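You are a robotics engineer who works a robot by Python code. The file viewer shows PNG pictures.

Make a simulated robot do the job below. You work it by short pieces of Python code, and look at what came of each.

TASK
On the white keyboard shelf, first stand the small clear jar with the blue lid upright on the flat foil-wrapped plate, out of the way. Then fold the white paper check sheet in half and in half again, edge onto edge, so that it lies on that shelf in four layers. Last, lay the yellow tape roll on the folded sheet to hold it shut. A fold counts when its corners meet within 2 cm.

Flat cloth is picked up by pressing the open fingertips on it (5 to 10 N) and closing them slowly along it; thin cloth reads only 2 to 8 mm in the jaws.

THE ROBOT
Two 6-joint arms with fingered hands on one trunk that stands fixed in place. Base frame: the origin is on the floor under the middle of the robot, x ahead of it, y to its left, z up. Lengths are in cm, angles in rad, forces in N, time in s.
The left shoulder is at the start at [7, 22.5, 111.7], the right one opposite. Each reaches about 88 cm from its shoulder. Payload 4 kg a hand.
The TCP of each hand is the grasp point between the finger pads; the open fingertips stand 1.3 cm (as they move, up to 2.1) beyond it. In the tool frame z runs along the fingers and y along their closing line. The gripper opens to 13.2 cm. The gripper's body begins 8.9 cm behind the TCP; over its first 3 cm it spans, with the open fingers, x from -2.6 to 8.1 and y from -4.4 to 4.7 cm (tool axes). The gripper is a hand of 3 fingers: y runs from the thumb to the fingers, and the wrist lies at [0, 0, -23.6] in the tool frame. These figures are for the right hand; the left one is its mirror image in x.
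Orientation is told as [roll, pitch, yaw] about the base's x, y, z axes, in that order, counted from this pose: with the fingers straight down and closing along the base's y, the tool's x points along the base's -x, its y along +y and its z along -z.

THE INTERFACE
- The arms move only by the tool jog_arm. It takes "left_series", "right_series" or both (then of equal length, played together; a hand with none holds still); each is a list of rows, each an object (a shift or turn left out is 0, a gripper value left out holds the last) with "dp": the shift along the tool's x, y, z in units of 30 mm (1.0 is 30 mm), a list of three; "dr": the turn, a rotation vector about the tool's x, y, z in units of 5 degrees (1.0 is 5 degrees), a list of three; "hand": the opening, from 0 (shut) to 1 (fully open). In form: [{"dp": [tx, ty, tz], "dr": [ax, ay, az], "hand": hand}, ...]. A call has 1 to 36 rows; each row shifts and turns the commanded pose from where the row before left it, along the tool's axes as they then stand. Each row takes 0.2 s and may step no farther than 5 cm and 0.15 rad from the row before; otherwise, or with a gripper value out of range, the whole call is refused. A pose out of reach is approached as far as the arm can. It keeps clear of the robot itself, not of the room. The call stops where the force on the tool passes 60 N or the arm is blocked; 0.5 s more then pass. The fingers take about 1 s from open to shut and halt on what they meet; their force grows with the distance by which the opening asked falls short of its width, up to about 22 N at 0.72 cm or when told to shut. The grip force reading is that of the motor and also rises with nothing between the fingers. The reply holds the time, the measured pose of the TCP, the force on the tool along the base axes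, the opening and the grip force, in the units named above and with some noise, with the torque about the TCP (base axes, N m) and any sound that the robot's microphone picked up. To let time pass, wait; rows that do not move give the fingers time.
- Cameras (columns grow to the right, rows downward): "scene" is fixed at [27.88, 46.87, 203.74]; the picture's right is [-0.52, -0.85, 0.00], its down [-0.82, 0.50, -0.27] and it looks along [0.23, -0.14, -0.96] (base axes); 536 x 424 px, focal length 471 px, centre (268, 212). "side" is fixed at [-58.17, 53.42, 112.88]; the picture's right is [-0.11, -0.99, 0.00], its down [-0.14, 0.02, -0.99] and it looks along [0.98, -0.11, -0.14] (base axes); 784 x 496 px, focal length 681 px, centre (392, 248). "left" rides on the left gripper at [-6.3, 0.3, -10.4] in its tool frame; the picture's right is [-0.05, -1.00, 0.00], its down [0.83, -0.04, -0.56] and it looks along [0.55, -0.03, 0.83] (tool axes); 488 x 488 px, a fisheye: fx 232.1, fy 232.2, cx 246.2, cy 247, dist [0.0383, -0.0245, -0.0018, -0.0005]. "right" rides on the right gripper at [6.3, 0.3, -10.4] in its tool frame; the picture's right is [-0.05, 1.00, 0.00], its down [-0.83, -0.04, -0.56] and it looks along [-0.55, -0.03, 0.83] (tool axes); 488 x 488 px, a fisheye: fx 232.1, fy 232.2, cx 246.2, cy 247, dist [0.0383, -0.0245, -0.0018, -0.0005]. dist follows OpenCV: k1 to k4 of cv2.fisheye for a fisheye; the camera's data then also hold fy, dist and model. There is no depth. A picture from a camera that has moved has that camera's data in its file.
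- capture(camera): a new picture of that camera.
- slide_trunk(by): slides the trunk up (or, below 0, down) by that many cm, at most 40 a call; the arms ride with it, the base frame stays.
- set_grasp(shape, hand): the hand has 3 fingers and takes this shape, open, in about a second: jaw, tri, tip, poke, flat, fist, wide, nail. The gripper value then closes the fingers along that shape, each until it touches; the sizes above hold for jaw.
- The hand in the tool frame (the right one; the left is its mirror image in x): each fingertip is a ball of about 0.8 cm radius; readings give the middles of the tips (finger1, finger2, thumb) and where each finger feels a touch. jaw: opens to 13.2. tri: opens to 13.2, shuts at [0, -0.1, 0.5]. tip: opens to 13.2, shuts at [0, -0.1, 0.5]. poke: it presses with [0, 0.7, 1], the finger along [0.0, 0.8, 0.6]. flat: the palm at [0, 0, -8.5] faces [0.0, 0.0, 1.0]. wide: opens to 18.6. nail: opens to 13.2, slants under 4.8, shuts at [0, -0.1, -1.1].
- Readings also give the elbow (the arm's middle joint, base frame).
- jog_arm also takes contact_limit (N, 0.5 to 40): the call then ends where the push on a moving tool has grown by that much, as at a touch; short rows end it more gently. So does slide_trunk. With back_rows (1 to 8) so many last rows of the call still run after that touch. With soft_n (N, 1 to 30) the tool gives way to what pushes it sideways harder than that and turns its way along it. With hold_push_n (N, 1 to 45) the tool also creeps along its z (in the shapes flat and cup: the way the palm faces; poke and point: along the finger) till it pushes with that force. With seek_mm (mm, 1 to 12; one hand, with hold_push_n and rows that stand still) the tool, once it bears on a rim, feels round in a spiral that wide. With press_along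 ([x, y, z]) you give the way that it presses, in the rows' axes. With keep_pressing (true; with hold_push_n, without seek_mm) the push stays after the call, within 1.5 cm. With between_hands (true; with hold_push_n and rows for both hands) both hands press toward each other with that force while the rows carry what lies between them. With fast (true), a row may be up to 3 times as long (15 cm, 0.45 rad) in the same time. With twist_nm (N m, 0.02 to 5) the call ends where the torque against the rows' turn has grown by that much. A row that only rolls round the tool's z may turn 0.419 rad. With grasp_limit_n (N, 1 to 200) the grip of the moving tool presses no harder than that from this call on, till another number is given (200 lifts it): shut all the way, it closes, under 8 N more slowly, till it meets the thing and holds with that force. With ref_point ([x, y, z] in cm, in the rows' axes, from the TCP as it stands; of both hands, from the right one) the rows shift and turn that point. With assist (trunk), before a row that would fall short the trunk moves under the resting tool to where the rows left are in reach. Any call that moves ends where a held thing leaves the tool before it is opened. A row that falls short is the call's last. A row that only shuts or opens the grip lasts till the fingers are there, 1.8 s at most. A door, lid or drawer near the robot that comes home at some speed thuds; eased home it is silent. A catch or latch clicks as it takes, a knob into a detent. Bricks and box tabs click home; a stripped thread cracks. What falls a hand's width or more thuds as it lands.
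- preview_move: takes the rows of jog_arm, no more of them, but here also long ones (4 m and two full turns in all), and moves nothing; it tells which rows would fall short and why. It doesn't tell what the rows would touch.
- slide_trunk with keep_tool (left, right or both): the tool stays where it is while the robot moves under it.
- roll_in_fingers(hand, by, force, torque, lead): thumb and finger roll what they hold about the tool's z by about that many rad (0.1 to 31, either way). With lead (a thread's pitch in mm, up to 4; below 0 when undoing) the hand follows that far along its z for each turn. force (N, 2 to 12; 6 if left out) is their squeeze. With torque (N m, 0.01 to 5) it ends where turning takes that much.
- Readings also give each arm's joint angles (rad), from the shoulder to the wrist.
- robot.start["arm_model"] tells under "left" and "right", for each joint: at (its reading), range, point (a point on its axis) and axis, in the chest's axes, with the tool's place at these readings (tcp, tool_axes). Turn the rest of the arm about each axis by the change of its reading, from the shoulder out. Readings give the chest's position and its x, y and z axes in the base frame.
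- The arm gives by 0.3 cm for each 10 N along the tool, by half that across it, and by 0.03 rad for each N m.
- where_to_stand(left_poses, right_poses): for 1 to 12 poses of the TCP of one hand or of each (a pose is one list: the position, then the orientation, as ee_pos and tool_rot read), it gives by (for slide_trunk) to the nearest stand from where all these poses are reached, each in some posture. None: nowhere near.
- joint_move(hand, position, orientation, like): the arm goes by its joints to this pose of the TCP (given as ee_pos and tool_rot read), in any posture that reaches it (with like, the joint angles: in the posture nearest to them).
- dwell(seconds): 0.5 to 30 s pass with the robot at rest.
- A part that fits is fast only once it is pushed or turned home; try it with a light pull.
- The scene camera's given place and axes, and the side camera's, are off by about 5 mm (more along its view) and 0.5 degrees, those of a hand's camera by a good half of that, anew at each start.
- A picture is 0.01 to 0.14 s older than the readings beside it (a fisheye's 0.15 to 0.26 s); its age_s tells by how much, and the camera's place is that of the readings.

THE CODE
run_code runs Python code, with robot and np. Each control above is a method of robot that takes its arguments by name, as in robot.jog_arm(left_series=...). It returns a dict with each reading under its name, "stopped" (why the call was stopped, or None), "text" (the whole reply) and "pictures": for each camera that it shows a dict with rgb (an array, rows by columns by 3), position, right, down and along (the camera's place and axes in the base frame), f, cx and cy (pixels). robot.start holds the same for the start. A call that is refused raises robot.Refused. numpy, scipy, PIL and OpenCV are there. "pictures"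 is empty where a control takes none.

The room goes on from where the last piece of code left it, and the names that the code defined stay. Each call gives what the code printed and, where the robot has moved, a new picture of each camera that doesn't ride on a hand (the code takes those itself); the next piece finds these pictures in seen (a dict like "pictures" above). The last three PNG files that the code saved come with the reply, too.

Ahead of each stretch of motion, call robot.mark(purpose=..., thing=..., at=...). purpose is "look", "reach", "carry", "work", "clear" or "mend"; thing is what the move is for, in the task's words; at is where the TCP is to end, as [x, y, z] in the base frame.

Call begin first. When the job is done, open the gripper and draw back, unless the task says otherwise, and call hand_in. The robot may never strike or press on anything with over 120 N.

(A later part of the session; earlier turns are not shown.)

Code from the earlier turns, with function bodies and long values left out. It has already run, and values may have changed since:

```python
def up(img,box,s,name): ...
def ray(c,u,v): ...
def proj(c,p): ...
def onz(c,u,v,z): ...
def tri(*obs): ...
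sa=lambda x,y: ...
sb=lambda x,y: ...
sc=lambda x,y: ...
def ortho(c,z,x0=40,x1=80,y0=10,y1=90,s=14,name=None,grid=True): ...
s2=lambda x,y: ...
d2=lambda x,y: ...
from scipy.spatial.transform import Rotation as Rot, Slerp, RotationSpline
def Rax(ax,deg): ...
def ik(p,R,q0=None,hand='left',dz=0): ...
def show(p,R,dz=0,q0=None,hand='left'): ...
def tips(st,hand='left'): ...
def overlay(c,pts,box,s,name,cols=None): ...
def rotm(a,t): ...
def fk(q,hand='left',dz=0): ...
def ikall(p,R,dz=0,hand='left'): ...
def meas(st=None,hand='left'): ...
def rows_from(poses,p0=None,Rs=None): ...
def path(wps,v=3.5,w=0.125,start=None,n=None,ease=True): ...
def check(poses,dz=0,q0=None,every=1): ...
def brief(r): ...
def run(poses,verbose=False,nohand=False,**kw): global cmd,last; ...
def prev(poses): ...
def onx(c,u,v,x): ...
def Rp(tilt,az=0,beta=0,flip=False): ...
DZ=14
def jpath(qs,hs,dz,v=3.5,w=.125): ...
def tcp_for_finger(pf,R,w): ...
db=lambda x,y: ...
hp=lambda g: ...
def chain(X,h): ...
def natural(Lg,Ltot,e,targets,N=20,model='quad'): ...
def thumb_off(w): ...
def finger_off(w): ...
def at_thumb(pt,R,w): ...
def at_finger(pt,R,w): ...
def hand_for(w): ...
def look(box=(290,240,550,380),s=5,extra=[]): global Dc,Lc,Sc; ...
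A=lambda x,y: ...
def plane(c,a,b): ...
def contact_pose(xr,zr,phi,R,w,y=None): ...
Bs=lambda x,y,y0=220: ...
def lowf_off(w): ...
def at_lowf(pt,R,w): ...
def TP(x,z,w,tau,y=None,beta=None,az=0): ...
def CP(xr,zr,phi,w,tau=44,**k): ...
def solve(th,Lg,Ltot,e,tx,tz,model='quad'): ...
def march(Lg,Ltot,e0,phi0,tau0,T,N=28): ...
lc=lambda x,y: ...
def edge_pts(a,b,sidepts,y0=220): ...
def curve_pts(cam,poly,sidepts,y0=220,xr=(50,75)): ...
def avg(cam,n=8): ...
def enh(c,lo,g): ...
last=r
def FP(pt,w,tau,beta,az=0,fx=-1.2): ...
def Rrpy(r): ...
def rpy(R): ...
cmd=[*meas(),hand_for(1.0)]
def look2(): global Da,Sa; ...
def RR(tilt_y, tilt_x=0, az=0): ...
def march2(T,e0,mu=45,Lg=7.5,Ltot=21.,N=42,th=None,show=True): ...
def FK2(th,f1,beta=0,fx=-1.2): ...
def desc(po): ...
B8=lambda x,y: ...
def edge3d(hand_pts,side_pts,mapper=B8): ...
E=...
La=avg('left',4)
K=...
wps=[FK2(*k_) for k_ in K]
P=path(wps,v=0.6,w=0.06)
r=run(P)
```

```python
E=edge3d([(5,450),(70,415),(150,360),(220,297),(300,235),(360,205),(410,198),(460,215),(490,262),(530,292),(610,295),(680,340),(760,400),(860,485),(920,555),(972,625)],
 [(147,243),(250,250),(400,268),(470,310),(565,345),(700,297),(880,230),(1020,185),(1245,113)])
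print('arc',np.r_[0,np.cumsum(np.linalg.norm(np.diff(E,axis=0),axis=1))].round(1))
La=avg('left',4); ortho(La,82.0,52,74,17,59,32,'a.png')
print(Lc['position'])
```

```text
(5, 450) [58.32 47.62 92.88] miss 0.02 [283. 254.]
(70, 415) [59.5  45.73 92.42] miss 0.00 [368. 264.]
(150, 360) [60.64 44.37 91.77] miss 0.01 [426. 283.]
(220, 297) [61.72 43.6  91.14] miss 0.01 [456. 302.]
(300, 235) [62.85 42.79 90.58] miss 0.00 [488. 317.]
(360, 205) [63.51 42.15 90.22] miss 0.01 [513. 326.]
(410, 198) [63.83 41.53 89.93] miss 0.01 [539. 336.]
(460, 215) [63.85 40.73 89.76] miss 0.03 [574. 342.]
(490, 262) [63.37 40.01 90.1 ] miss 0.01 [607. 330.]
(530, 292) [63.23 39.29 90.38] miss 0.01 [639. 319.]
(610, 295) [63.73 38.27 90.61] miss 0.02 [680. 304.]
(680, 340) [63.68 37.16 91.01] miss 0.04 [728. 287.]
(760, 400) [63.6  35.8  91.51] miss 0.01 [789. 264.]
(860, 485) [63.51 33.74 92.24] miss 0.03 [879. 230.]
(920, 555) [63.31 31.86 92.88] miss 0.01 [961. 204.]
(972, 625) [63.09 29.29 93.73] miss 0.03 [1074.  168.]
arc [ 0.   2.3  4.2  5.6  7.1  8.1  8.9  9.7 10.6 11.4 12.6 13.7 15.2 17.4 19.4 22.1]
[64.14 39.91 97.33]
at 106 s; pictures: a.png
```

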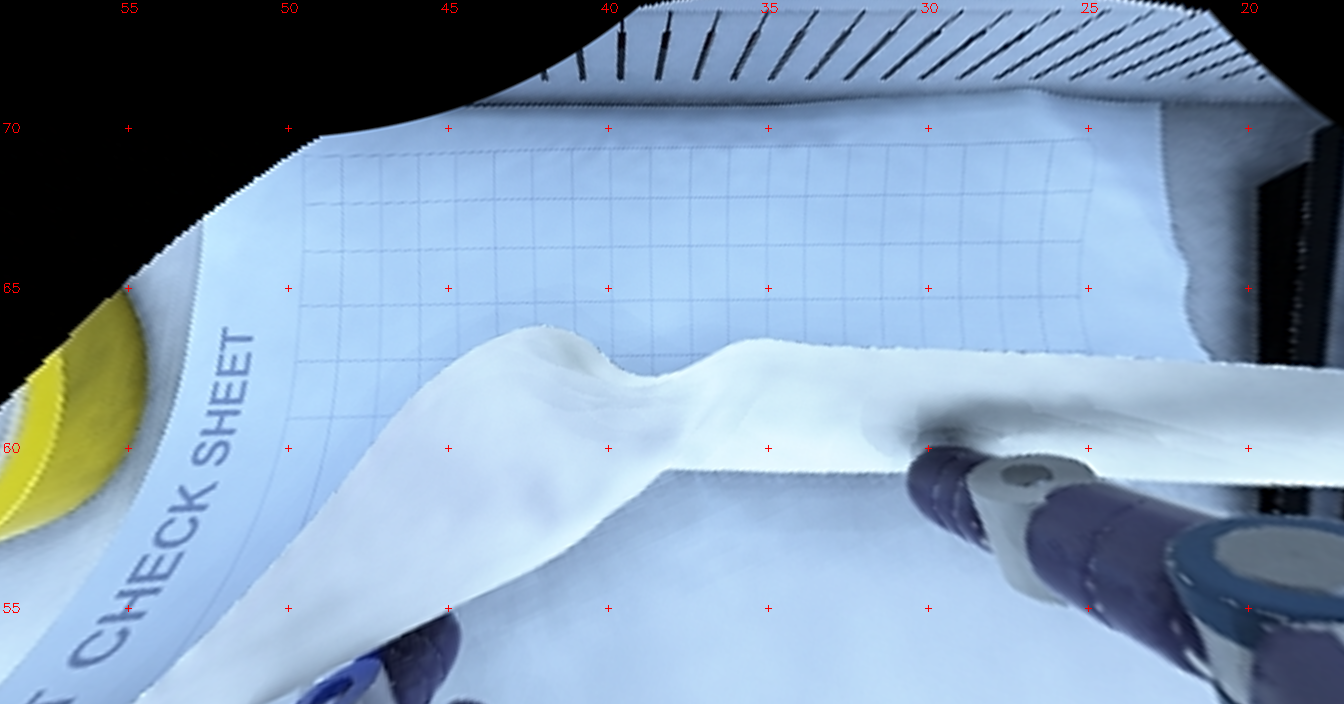

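```python
K=[((60.6,32.25,85.95),(59.3,44.0,86.7)),((60.9,32.3,85.45),(61.0,44.1,86.1)),((61.5,32.3,84.85),(62.3,44.15,85.15)),((62.1,32.3,84.35),(62.9,44.15,84.45))]
wps=[FK2(*k_) for k_ in K]
for w_ in wps: print(desc(w_))
wps=[(a,b,cmd[2]) for a,b,c in wps]
P=path(wps,v=0.45,w=0.05)
print(len(P))
robot.mark(purpose='work',thing='white paper check sheet',at=[float(a) for a in P[-1][0]])
r=run(P,nohand=True)
print(tips(last),r['left_moment'])
look2()
```

```text
w 10.08 th [60.6  32.25 85.95] f1 [59.3 44.  86.7] f2 [56.95 43.5  86.7 ] rpy [ 4.1  0.  12.1]
w 10.06 th [60.9  32.3  85.45] f1 [61.  44.1 86.1] f2 [58.61 43.88 86.1 ] rpy [3.7 0.  5.4]
w 10.12 th [61.5  32.3  84.85] f1 [62.3  44.15 85.15] f2 [59.9  44.07 85.15] rpy [1.9 0.  1.9]
w 10.12 th [62.1  32.3  84.35] f1 [62.9  44.15 84.45] f2 [60.5  44.07 84.45] rpy [1.  0.  1.9]
13
t 109.0 stopped None pos [61.88, 38.25, 84.71] rot [0.018, 0.001, 0.045] F [-0.4, 0.2, -0.7] w 10.17 grip 0.0 q [1.852, 0.321, 0.0, 1.119, -0.154, -0.703, 1.421]
[array([62.82, 44.26, 84.35]), array([60.41, 44.16, 84.24]), array([62.2 , 32.27, 84.19])] [-0.01, 0.01, 0.02]
at 109 s; pictures: scene, side, c.png, a.png, b.png
```

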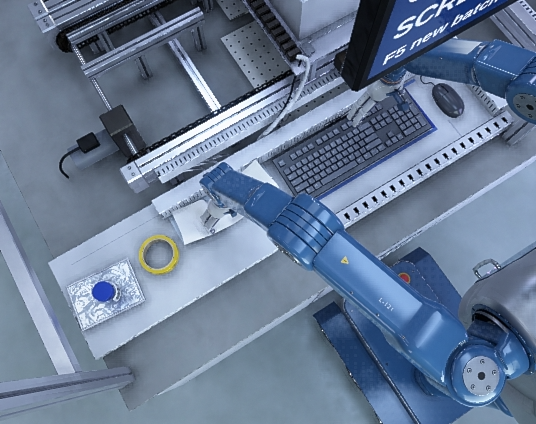

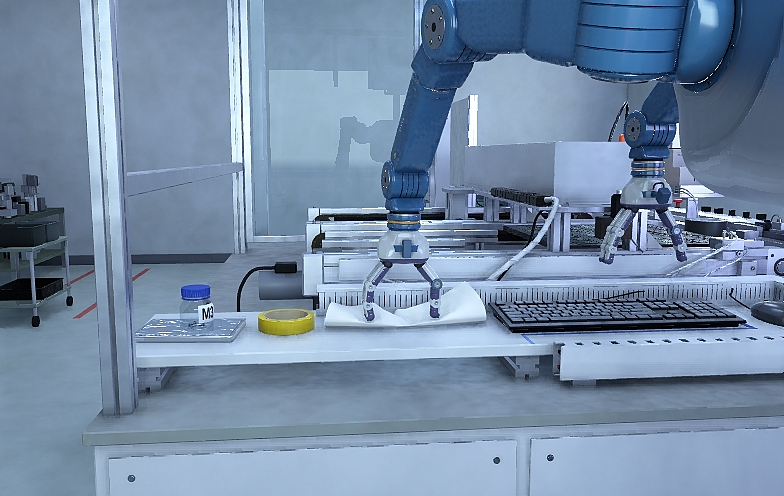

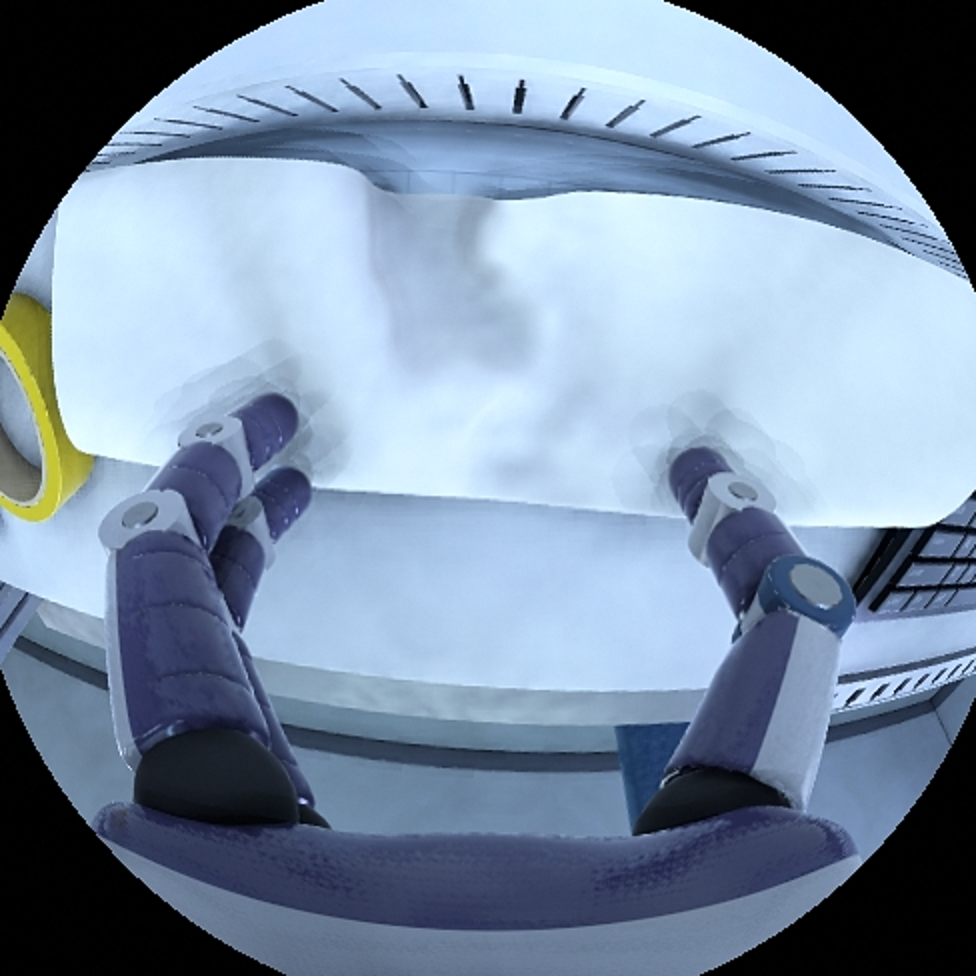

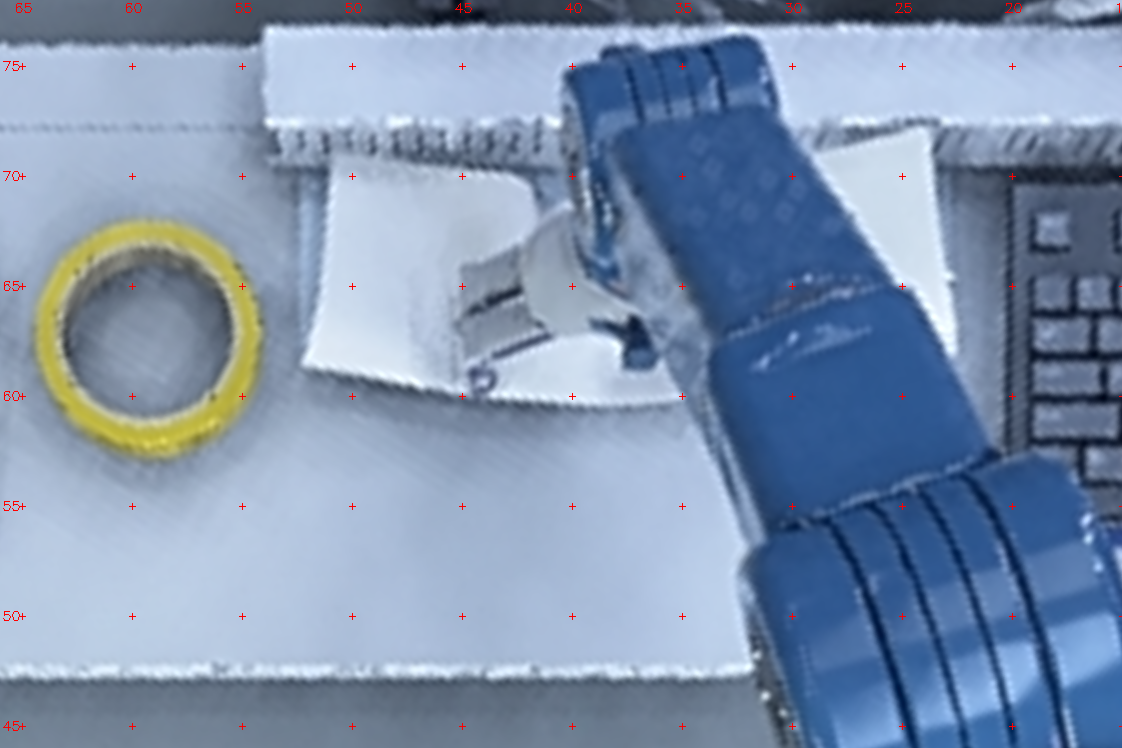

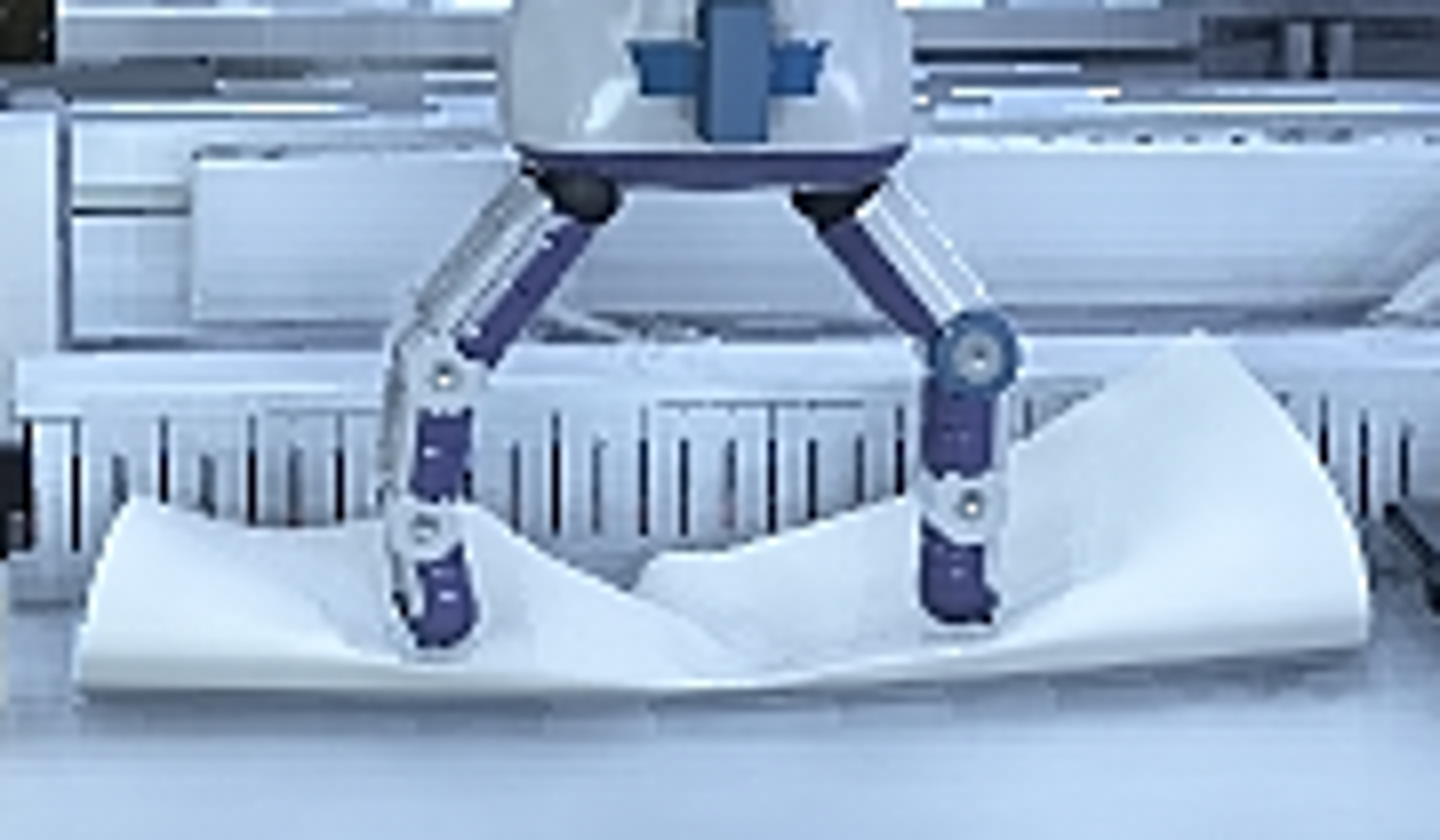

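```python
E=edge3d([(88,172),(150,162),(220,157),(300,160),(355,170),(385,192),(440,195),(510,200),(570,193),(650,194),(750,207),(850,232),(920,258),(968,280)],
 [(130,497),(230,525),(330,525),(400,518),(470,505),(560,560),(630,592),(650,555),(730,550),(900,498),(1020,440),(1195,337)])
print('arc',np.r_[0,np.cumsum(np.linalg.norm(np.diff(E,axis=0),axis=1))].round(1))
print('left top corner',tri(B8(130,497),(Sc,*proj(Sc,[71.1,50.9,82.1]))),'right',tri(B8(1195,337),(Sc,*proj(Sc,[72.3,23.9,82.1]))))
La=avg('left',6); ortho(enh(La,60,1.3),82.0,55,74,17,59,32,'a.png')
overlay(enh(La,40,1.4),[],(30,40,488,170),3,'c.png')
print(Lc['position'])
```

```text
(88, 172) [70.47 49.96 84.7 ] miss 0.02 [163. 506.]
(150, 162) [70.2  47.84 84.23] miss 0.01 [251. 525.]
(220, 157) [69.85 45.46 84.31] miss 0.02 [352. 523.]
(300, 160) [69.44 43.12 84.69] miss 0.02 [451. 509.]
(355, 170) [69.16 41.94 84.36] miss 0.01 [500. 523.]
(385, 192) [68.65 41.31 84.02] miss 0.03 [529. 541.]
(440, 195) [68.64 40.15 83.34] miss 0.00 [577. 568.]
(510, 200) [68.65 38.51 83.36] miss 0.01 [645. 565.]
(570, 193) [68.99 37.17 83.57] miss 0.00 [699. 552.]
(650, 194) [69.31 35.36 83.81] miss 0.00 [771. 537.]
(750, 207) [69.61 33.05 84.37] miss 0.03 [865. 509.]
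(850, 232) [69.87 30.65 85.25] miss 0.03 [961. 468.]
(920, 258) [70.03 28.8  86.08] miss 0.06 [1036.  431.]
(968, 280) [70.16 27.45 86.82] miss 0.03 [1089.  399.]
arc [ 0.   2.2  4.6  7.   8.3  9.1 10.5 12.1 13.5 15.4 17.8 20.3 22.4 23.9]
left top corner (array([70.17, 50.68, 84.71]), [0.14, 0.14]) right (array([70.1 , 24.83, 88.03]), [0.19, 0.19])
[68.18 38.64 95.03]
at 109 s; pictures: a.png, c.png
```

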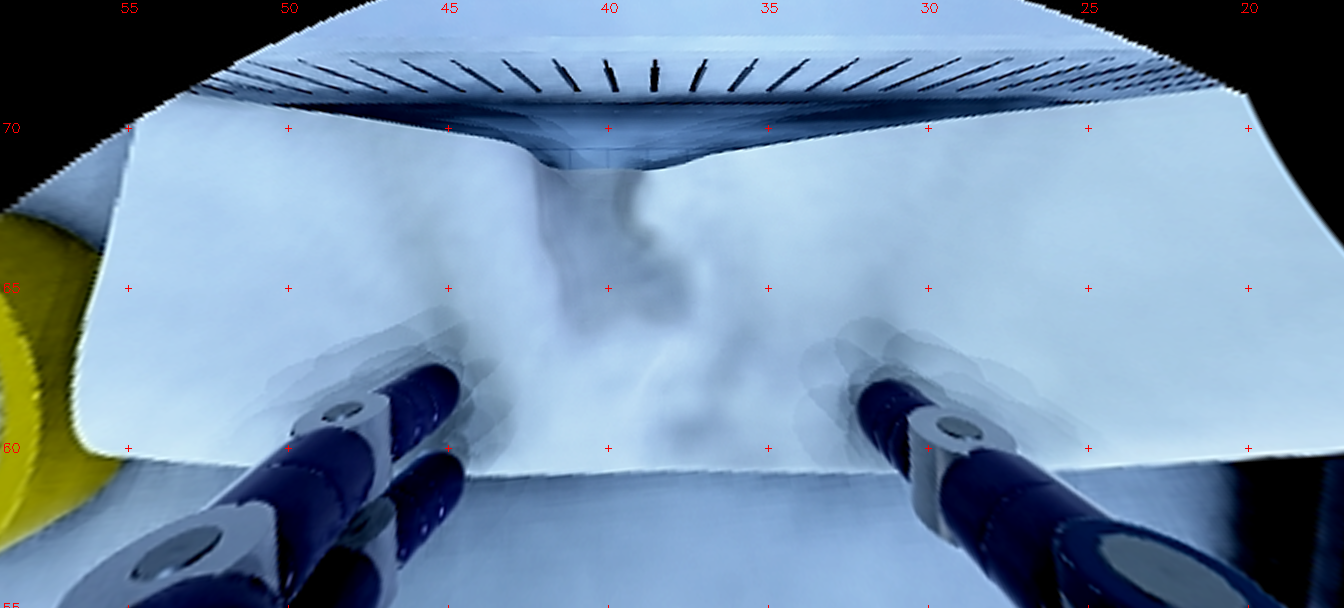

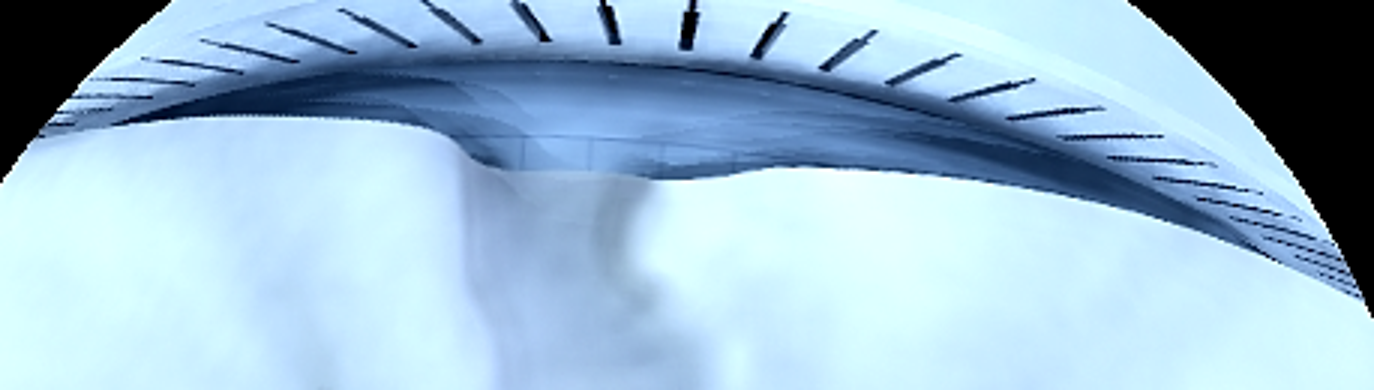

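```python
K=[((62.55,32.15,84.15),(63.35,44.3,84.22)),((62.95,31.95,83.9),(63.75,44.5,83.95))]
wps=[FK2(*k_) for k_ in K]
for w_ in wps: print(desc(w_))
P=path(wps,n=4,ease=False)
P=[(a,b,hand_for(h_)) for (a,b,c),h_ in zip(P,[10.23,10.55,10.55,10.87])]
robot.mark(purpose='work',thing='white paper check sheet',at=[float(a) for a in P[-1][0]])
r=run(P)
print(tips(last),r['left_moment'])
look2()
La=avg('left',6); ortho(enh(La,60,1.3),82.0,55,74,17,59,32,'c.png')
print(Lc['position'])
```

```text
w 10.42 th [62.55 32.15 84.15] f1 [63.35 44.3  84.22] f2 [60.95 44.22 84.22] rpy [0.8 0.  1.9]
w 10.82 th [62.95 31.95 83.9 ] f1 [63.75 44.5  83.95] f2 [61.35 44.42 83.95] rpy [0.7 0.  1.8]
t 110.1 stopped None pos [62.69, 38.32, 84.34] rot [0.015, 0.003, 0.04] F [-1.1, 0.4, 0.7] w 10.84 grip 0.1 q [1.817, 0.311, 0.0, 1.058, -0.126, -0.735, 1.4]
[array([63.6 , 44.62, 83.77]), array([61.29, 44.49, 83.87]), array([62.92, 31.97, 83.89])] [0.0, 0.01, -0.01]
[68.92 38.79 94.78]
at 110 s; pictures: scene, side, a.png, b.png, c.png
```

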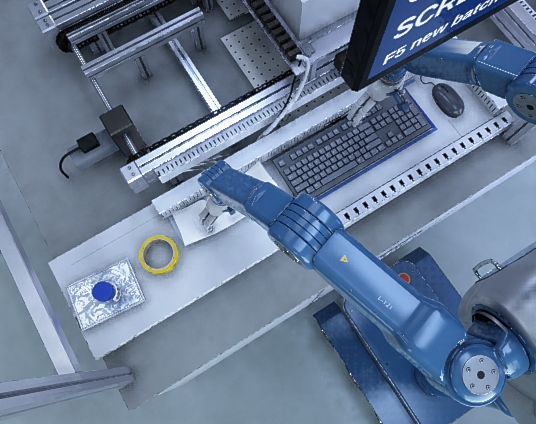

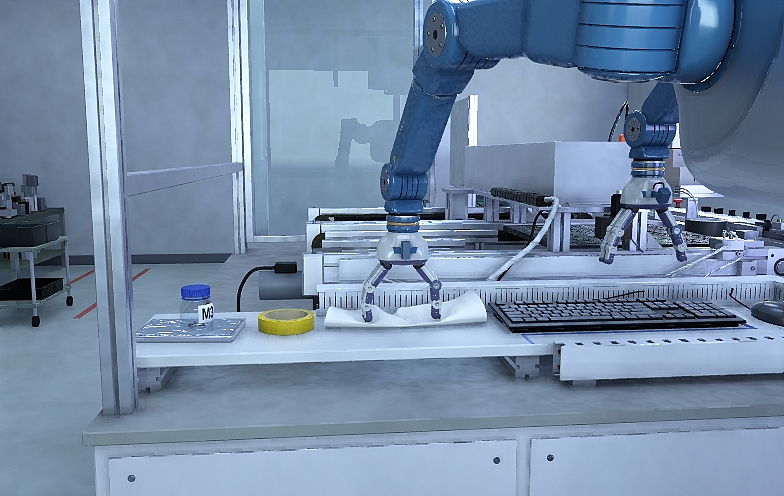

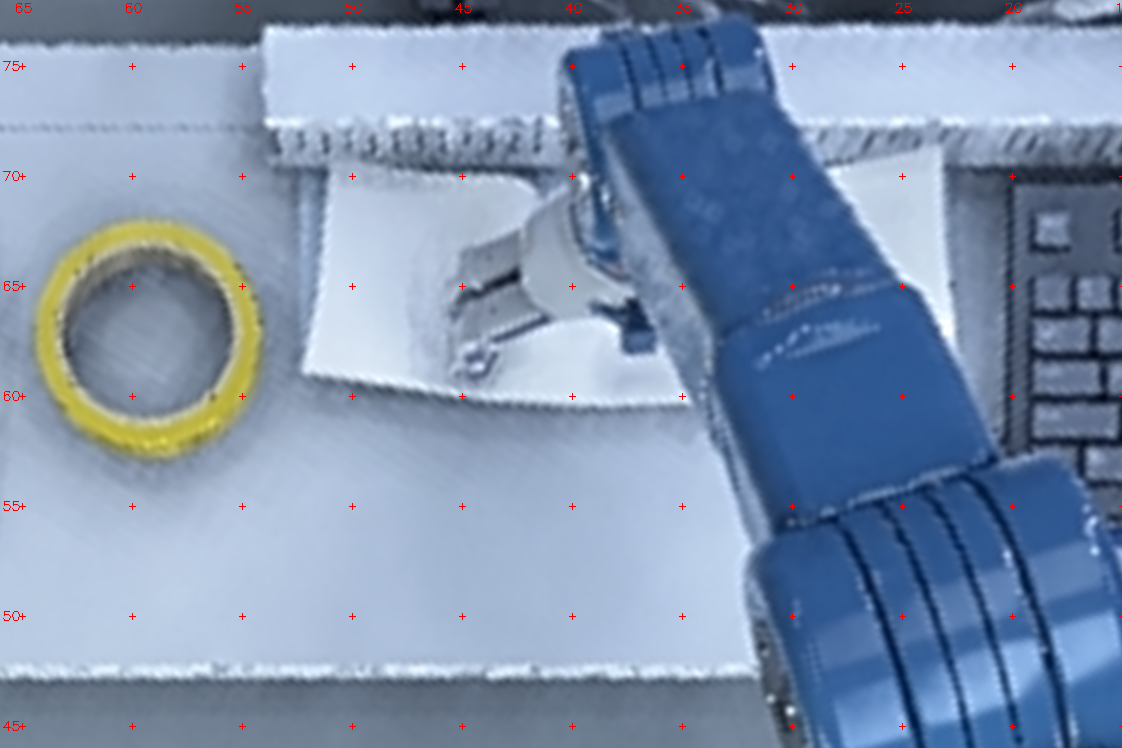

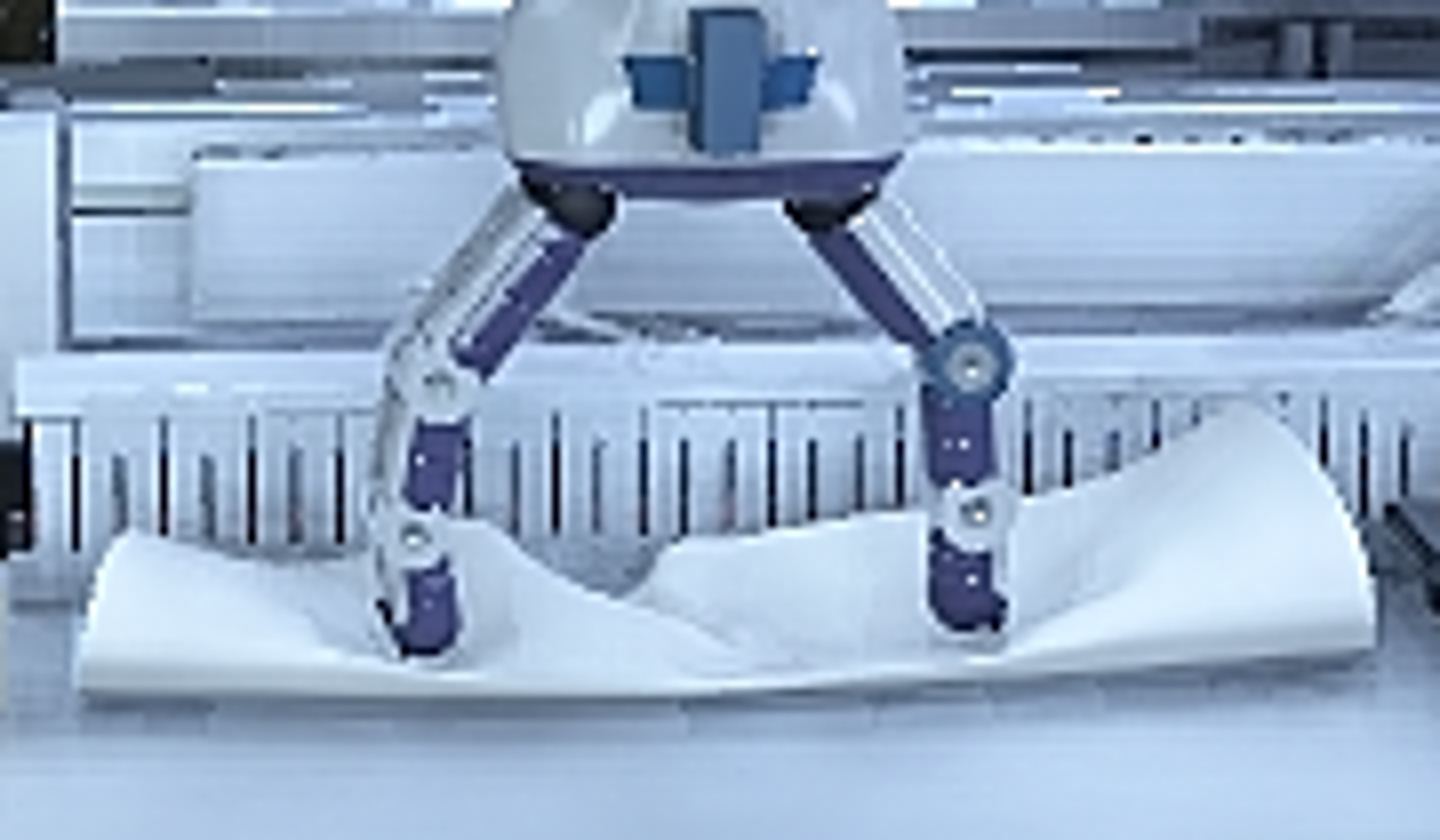

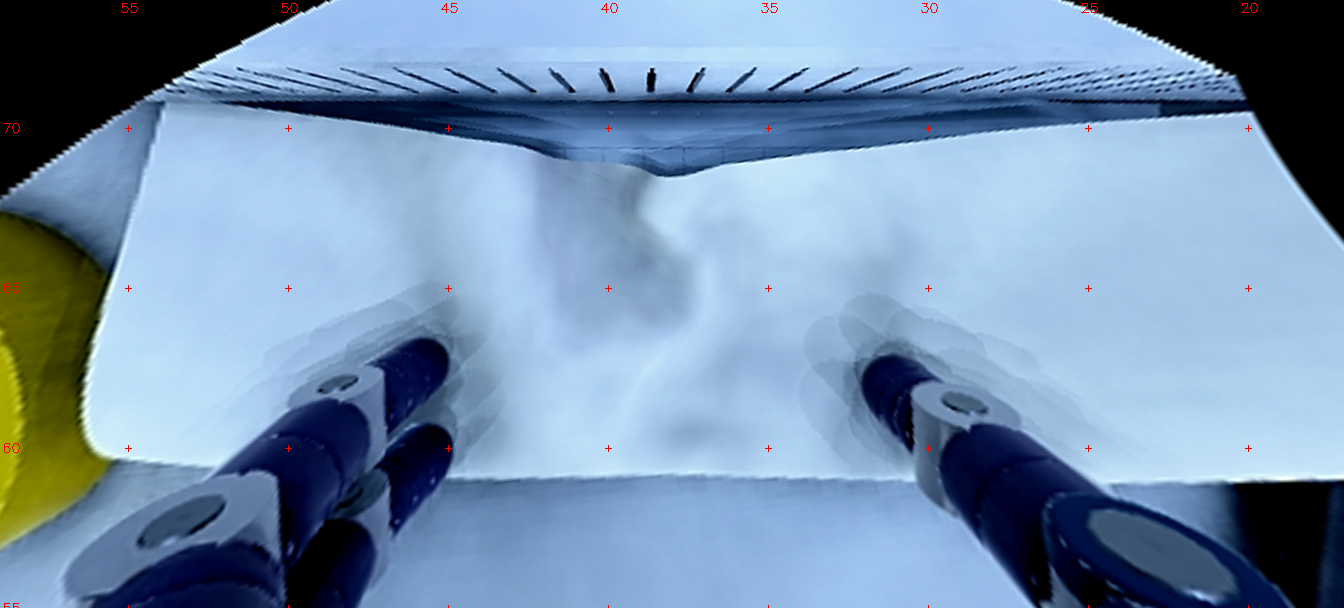

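```python
K=[((62.4,31.95,84.7),(63.2,44.5,84.9)),((61.3,32.0,85.6),(62.1,44.45,85.9)),((59.9,32.0,86.2),(60.7,44.45,86.5))]
wps=[FK2(*k_) for k_ in K]
P=path(wps,v=0.7,w=0.05)
print(len(P))
robot.mark(purpose='work',thing='white paper check sheet',at=[float(a) for a in P[-1][0]])
r=run(P,nohand=True)
print(tips(last),r['left_moment'])
look2()
print(Lc['position'])
```

```text
8
t 112.0 stopped None pos [59.68, 38.26, 86.76] rot [0.033, 0.003, 0.038] F [0.2, 0.3, 1.1] w 10.9 grip 0.0 q [1.969, 0.351, 0.0, 1.293, -0.264, -0.646, 1.496]
[array([60.6 , 44.57, 86.3 ]), array([58.29, 44.44, 86.4 ]), array([59.9 , 31.92, 86.2 ])] [0.0, -0.03, 0.0]
[65.9  38.36 97.02]
at 112 s; pictures: scene, side, c.png, a.png, b.png
```

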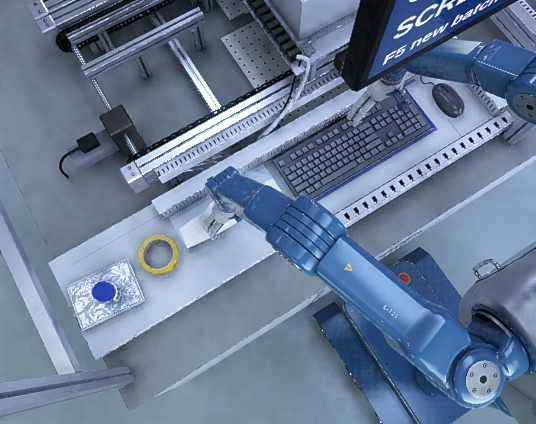

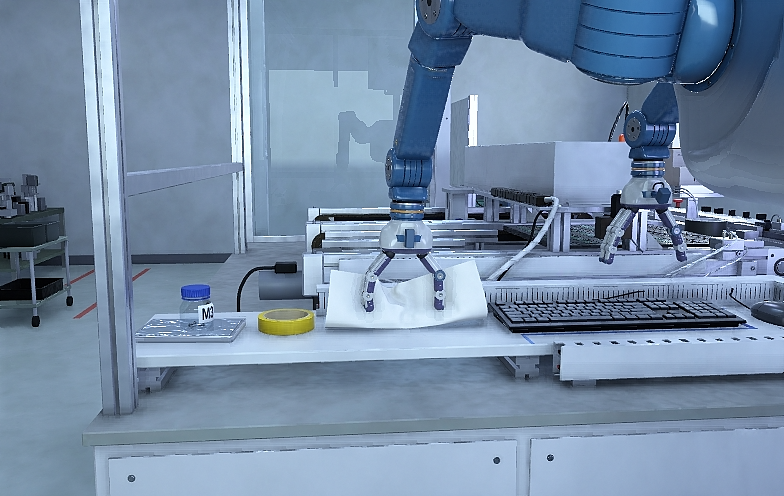

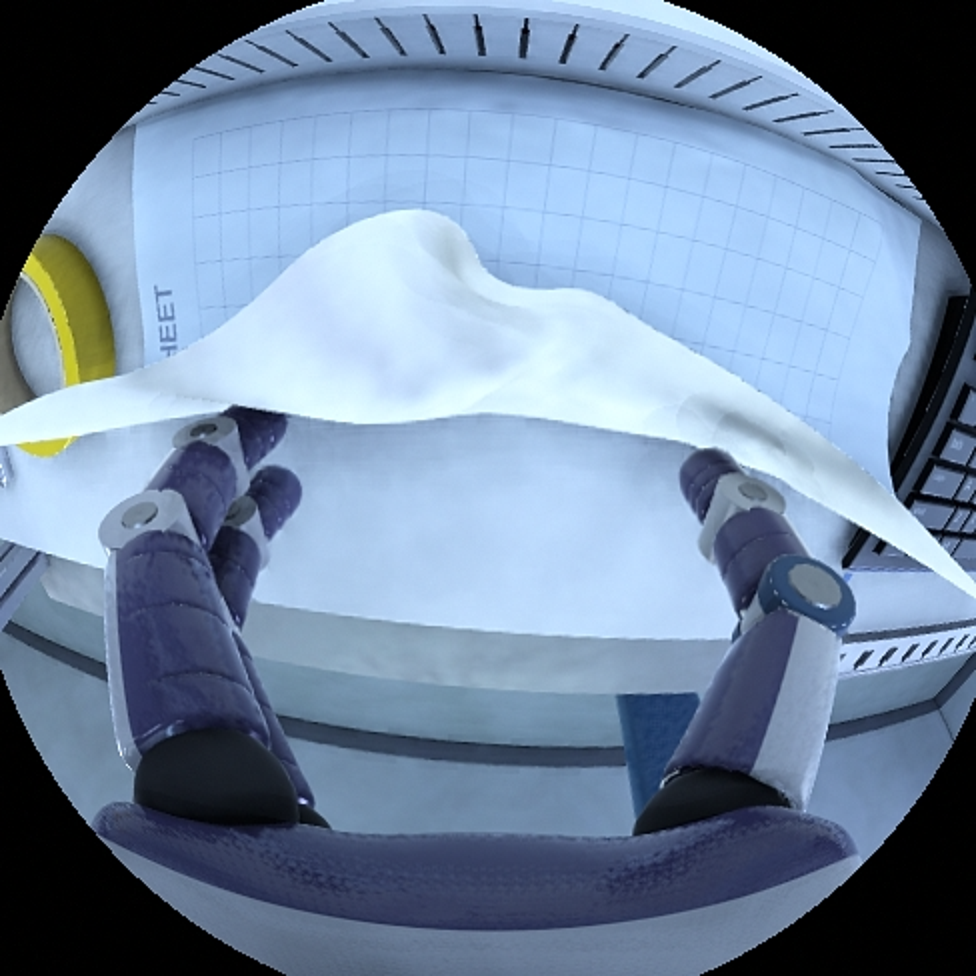

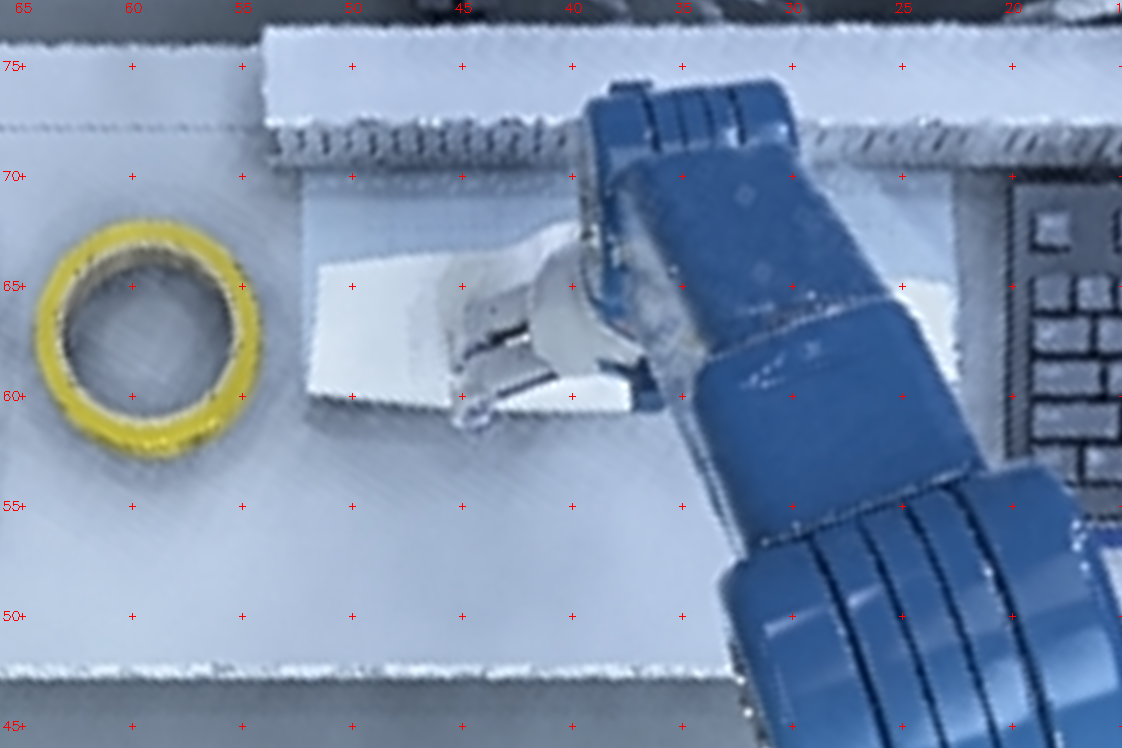

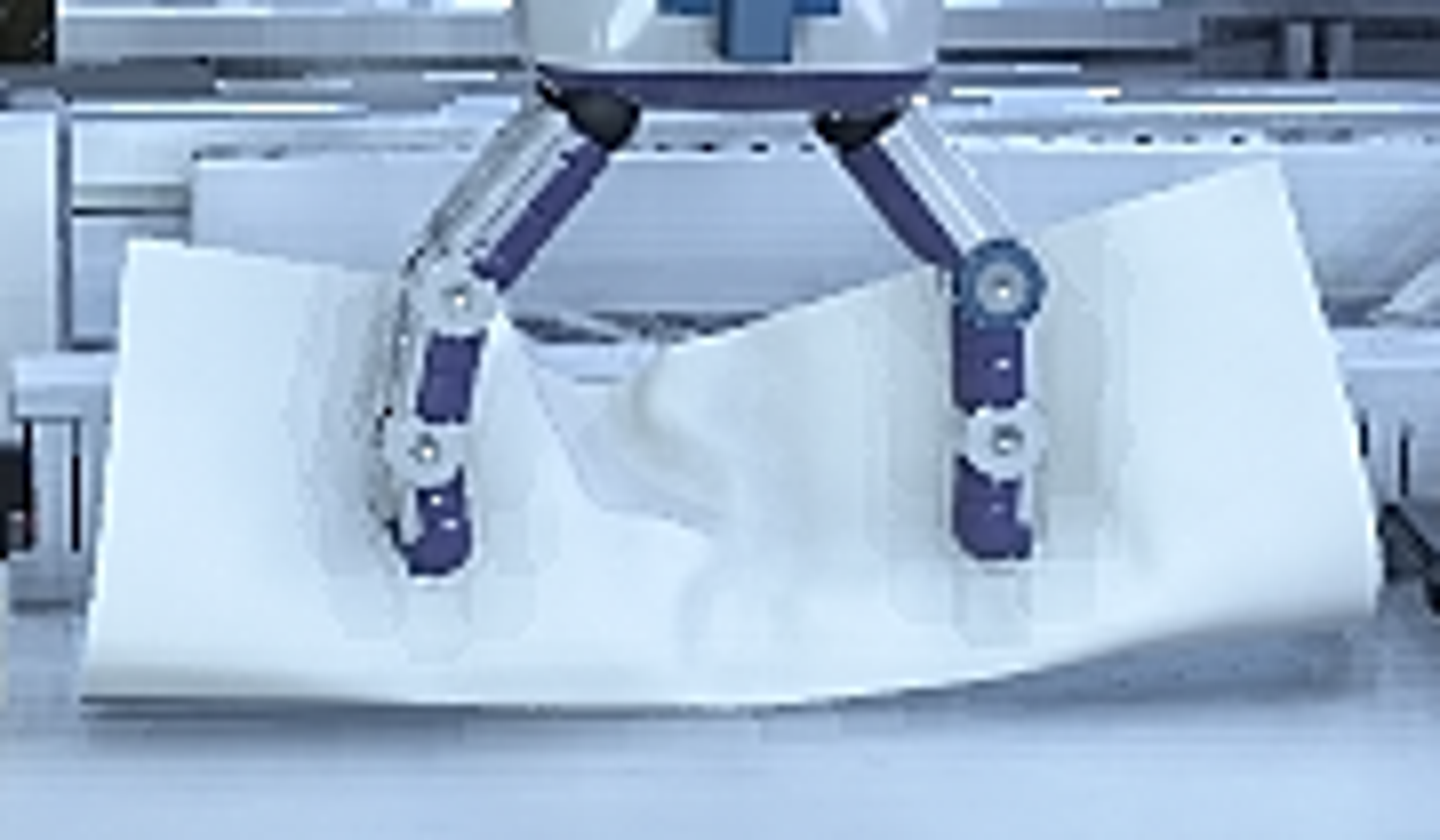

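```python
def runc(P,**kw):
    """run; go on after the false 'held thing left the tool' stop"""
    import re
    while P:
        r=run(P[:36],**kw)
        if r['stopped'] and 'held thing left' in r['text']:
            k_=int(re.search(r'stopped in row (\d+)',r['text']).group(1))
            d_=[np.linalg.norm(p_[0]-cmd[0])+5*Rot.from_matrix(p_[1]@cmd[1].T).magnitude() for p_ in P[:k_]]
            j_=max(1,int(np.argmin(d_))+1,k_-2); P=P[j_:]; print('resume at',j_)
        elif r['stopped']: break
        else: P=P[36:]
    return r
_run0=run
def run(poses,verbose=False,nohand=False,**kw):
    global last,cmd
    for i in range(0,len(poses),36):
        ch=poses[i:i+36]
        rows=rows_from([(p,R,None if nohand else h) for p,R,h in ch])
        r=robot.jog_arm(left_series=rows,**kw); last=r
        h=cmd[2] if (nohand or ch[-1][2] is None) else ch[-1][2]
        if r['stopped'] or 'hold_push_n' in kw or 'soft_n' in kw: cmd=[*meas(r),h]
        else: cmd=[np.array(ch[-1][0],float),ch[-1][1],h]
        if verbose: print(r['text'])
        else:
            brief(r)
            if r['stopped']: print(r['text'].splitlines()[-1])
        if r['stopped']: break
    return r
K=[((59.7,34.4,86.1),(60.55,42.0,86.2)),((59.8,36.7,85.5),(60.9,39.6,85.7))]
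wps=[FK2(*k_) for k_ in K]
R88=Rp(2.0,88,0)
wps+=[(at_thumb((60.2,36.8,84.4),R88,1.1),R88,hand_for(1.1)),(at_thumb((60.3,36.8,83.6),R88,1.1),R88,hand_for(1.1))]
for w_ in wps: print(desc(w_))
P=path(wps[:2],n=7,ease=False)
P=[(a,b,hand_for(h_)) for (a,b,c),h_ in zip(P,[10.0,8.6,7.0,5.4,3.8,2.3,1.1])]
P+=path(wps[2:],start=P[-1],n=5,ease=False)
robot.mark(purpose='work',thing='white paper check sheet',at=[float(a) for a in P[-1][0]])
r=runc(P)
print(tips(last),r['left_moment'])
look2()
La=avg('left',6); ortho(enh(La,60,1.3),82.1,55,74,17,59,32,'a.png')
print(Lc['position'])
```

```text
w 5.85 th [59.7 34.4 86.1] f1 [60.55 42.   86.2 ] f2 [58.15 41.89 86.2 ] rpy [1.5 0.  2.6]
w 1.17 th [59.8 36.7 85.5] f1 [60.9 39.6 85.7] f2 [58.5  39.52 85.7 ] rpy [6. 0. 2.]
w 1.10 th [60.2 36.8 84.4] f1 [61.5  39.56 84.4 ] f2 [59.1  39.64 84.4 ] rpy [ 2.  0. -2.]
w 1.10 th [60.3 36.8 83.6] f1 [61.6  39.56 83.6 ] f2 [59.2  39.64 83.6 ] rpy [ 2.  0. -2.]
t 115.3 stopped None pos [60.2, 38.16, 84.1] rot [0.033, 0.004, -0.028] F [-1.3, -1.1, -0.1] w 1.0 grip 0.0 q [1.88, 0.33, 0.0, 1.215, -0.209, -0.634, 1.395]
[array([61.4 , 39.44, 83.71]), array([59.01, 39.53, 83.64]), array([60.12, 36.74, 83.65])] [0.02, -0.01, 0.0]
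[66.44 38.06 94.48]
at 116 s; pictures: scene, side, c.png, b.png, a.png
```

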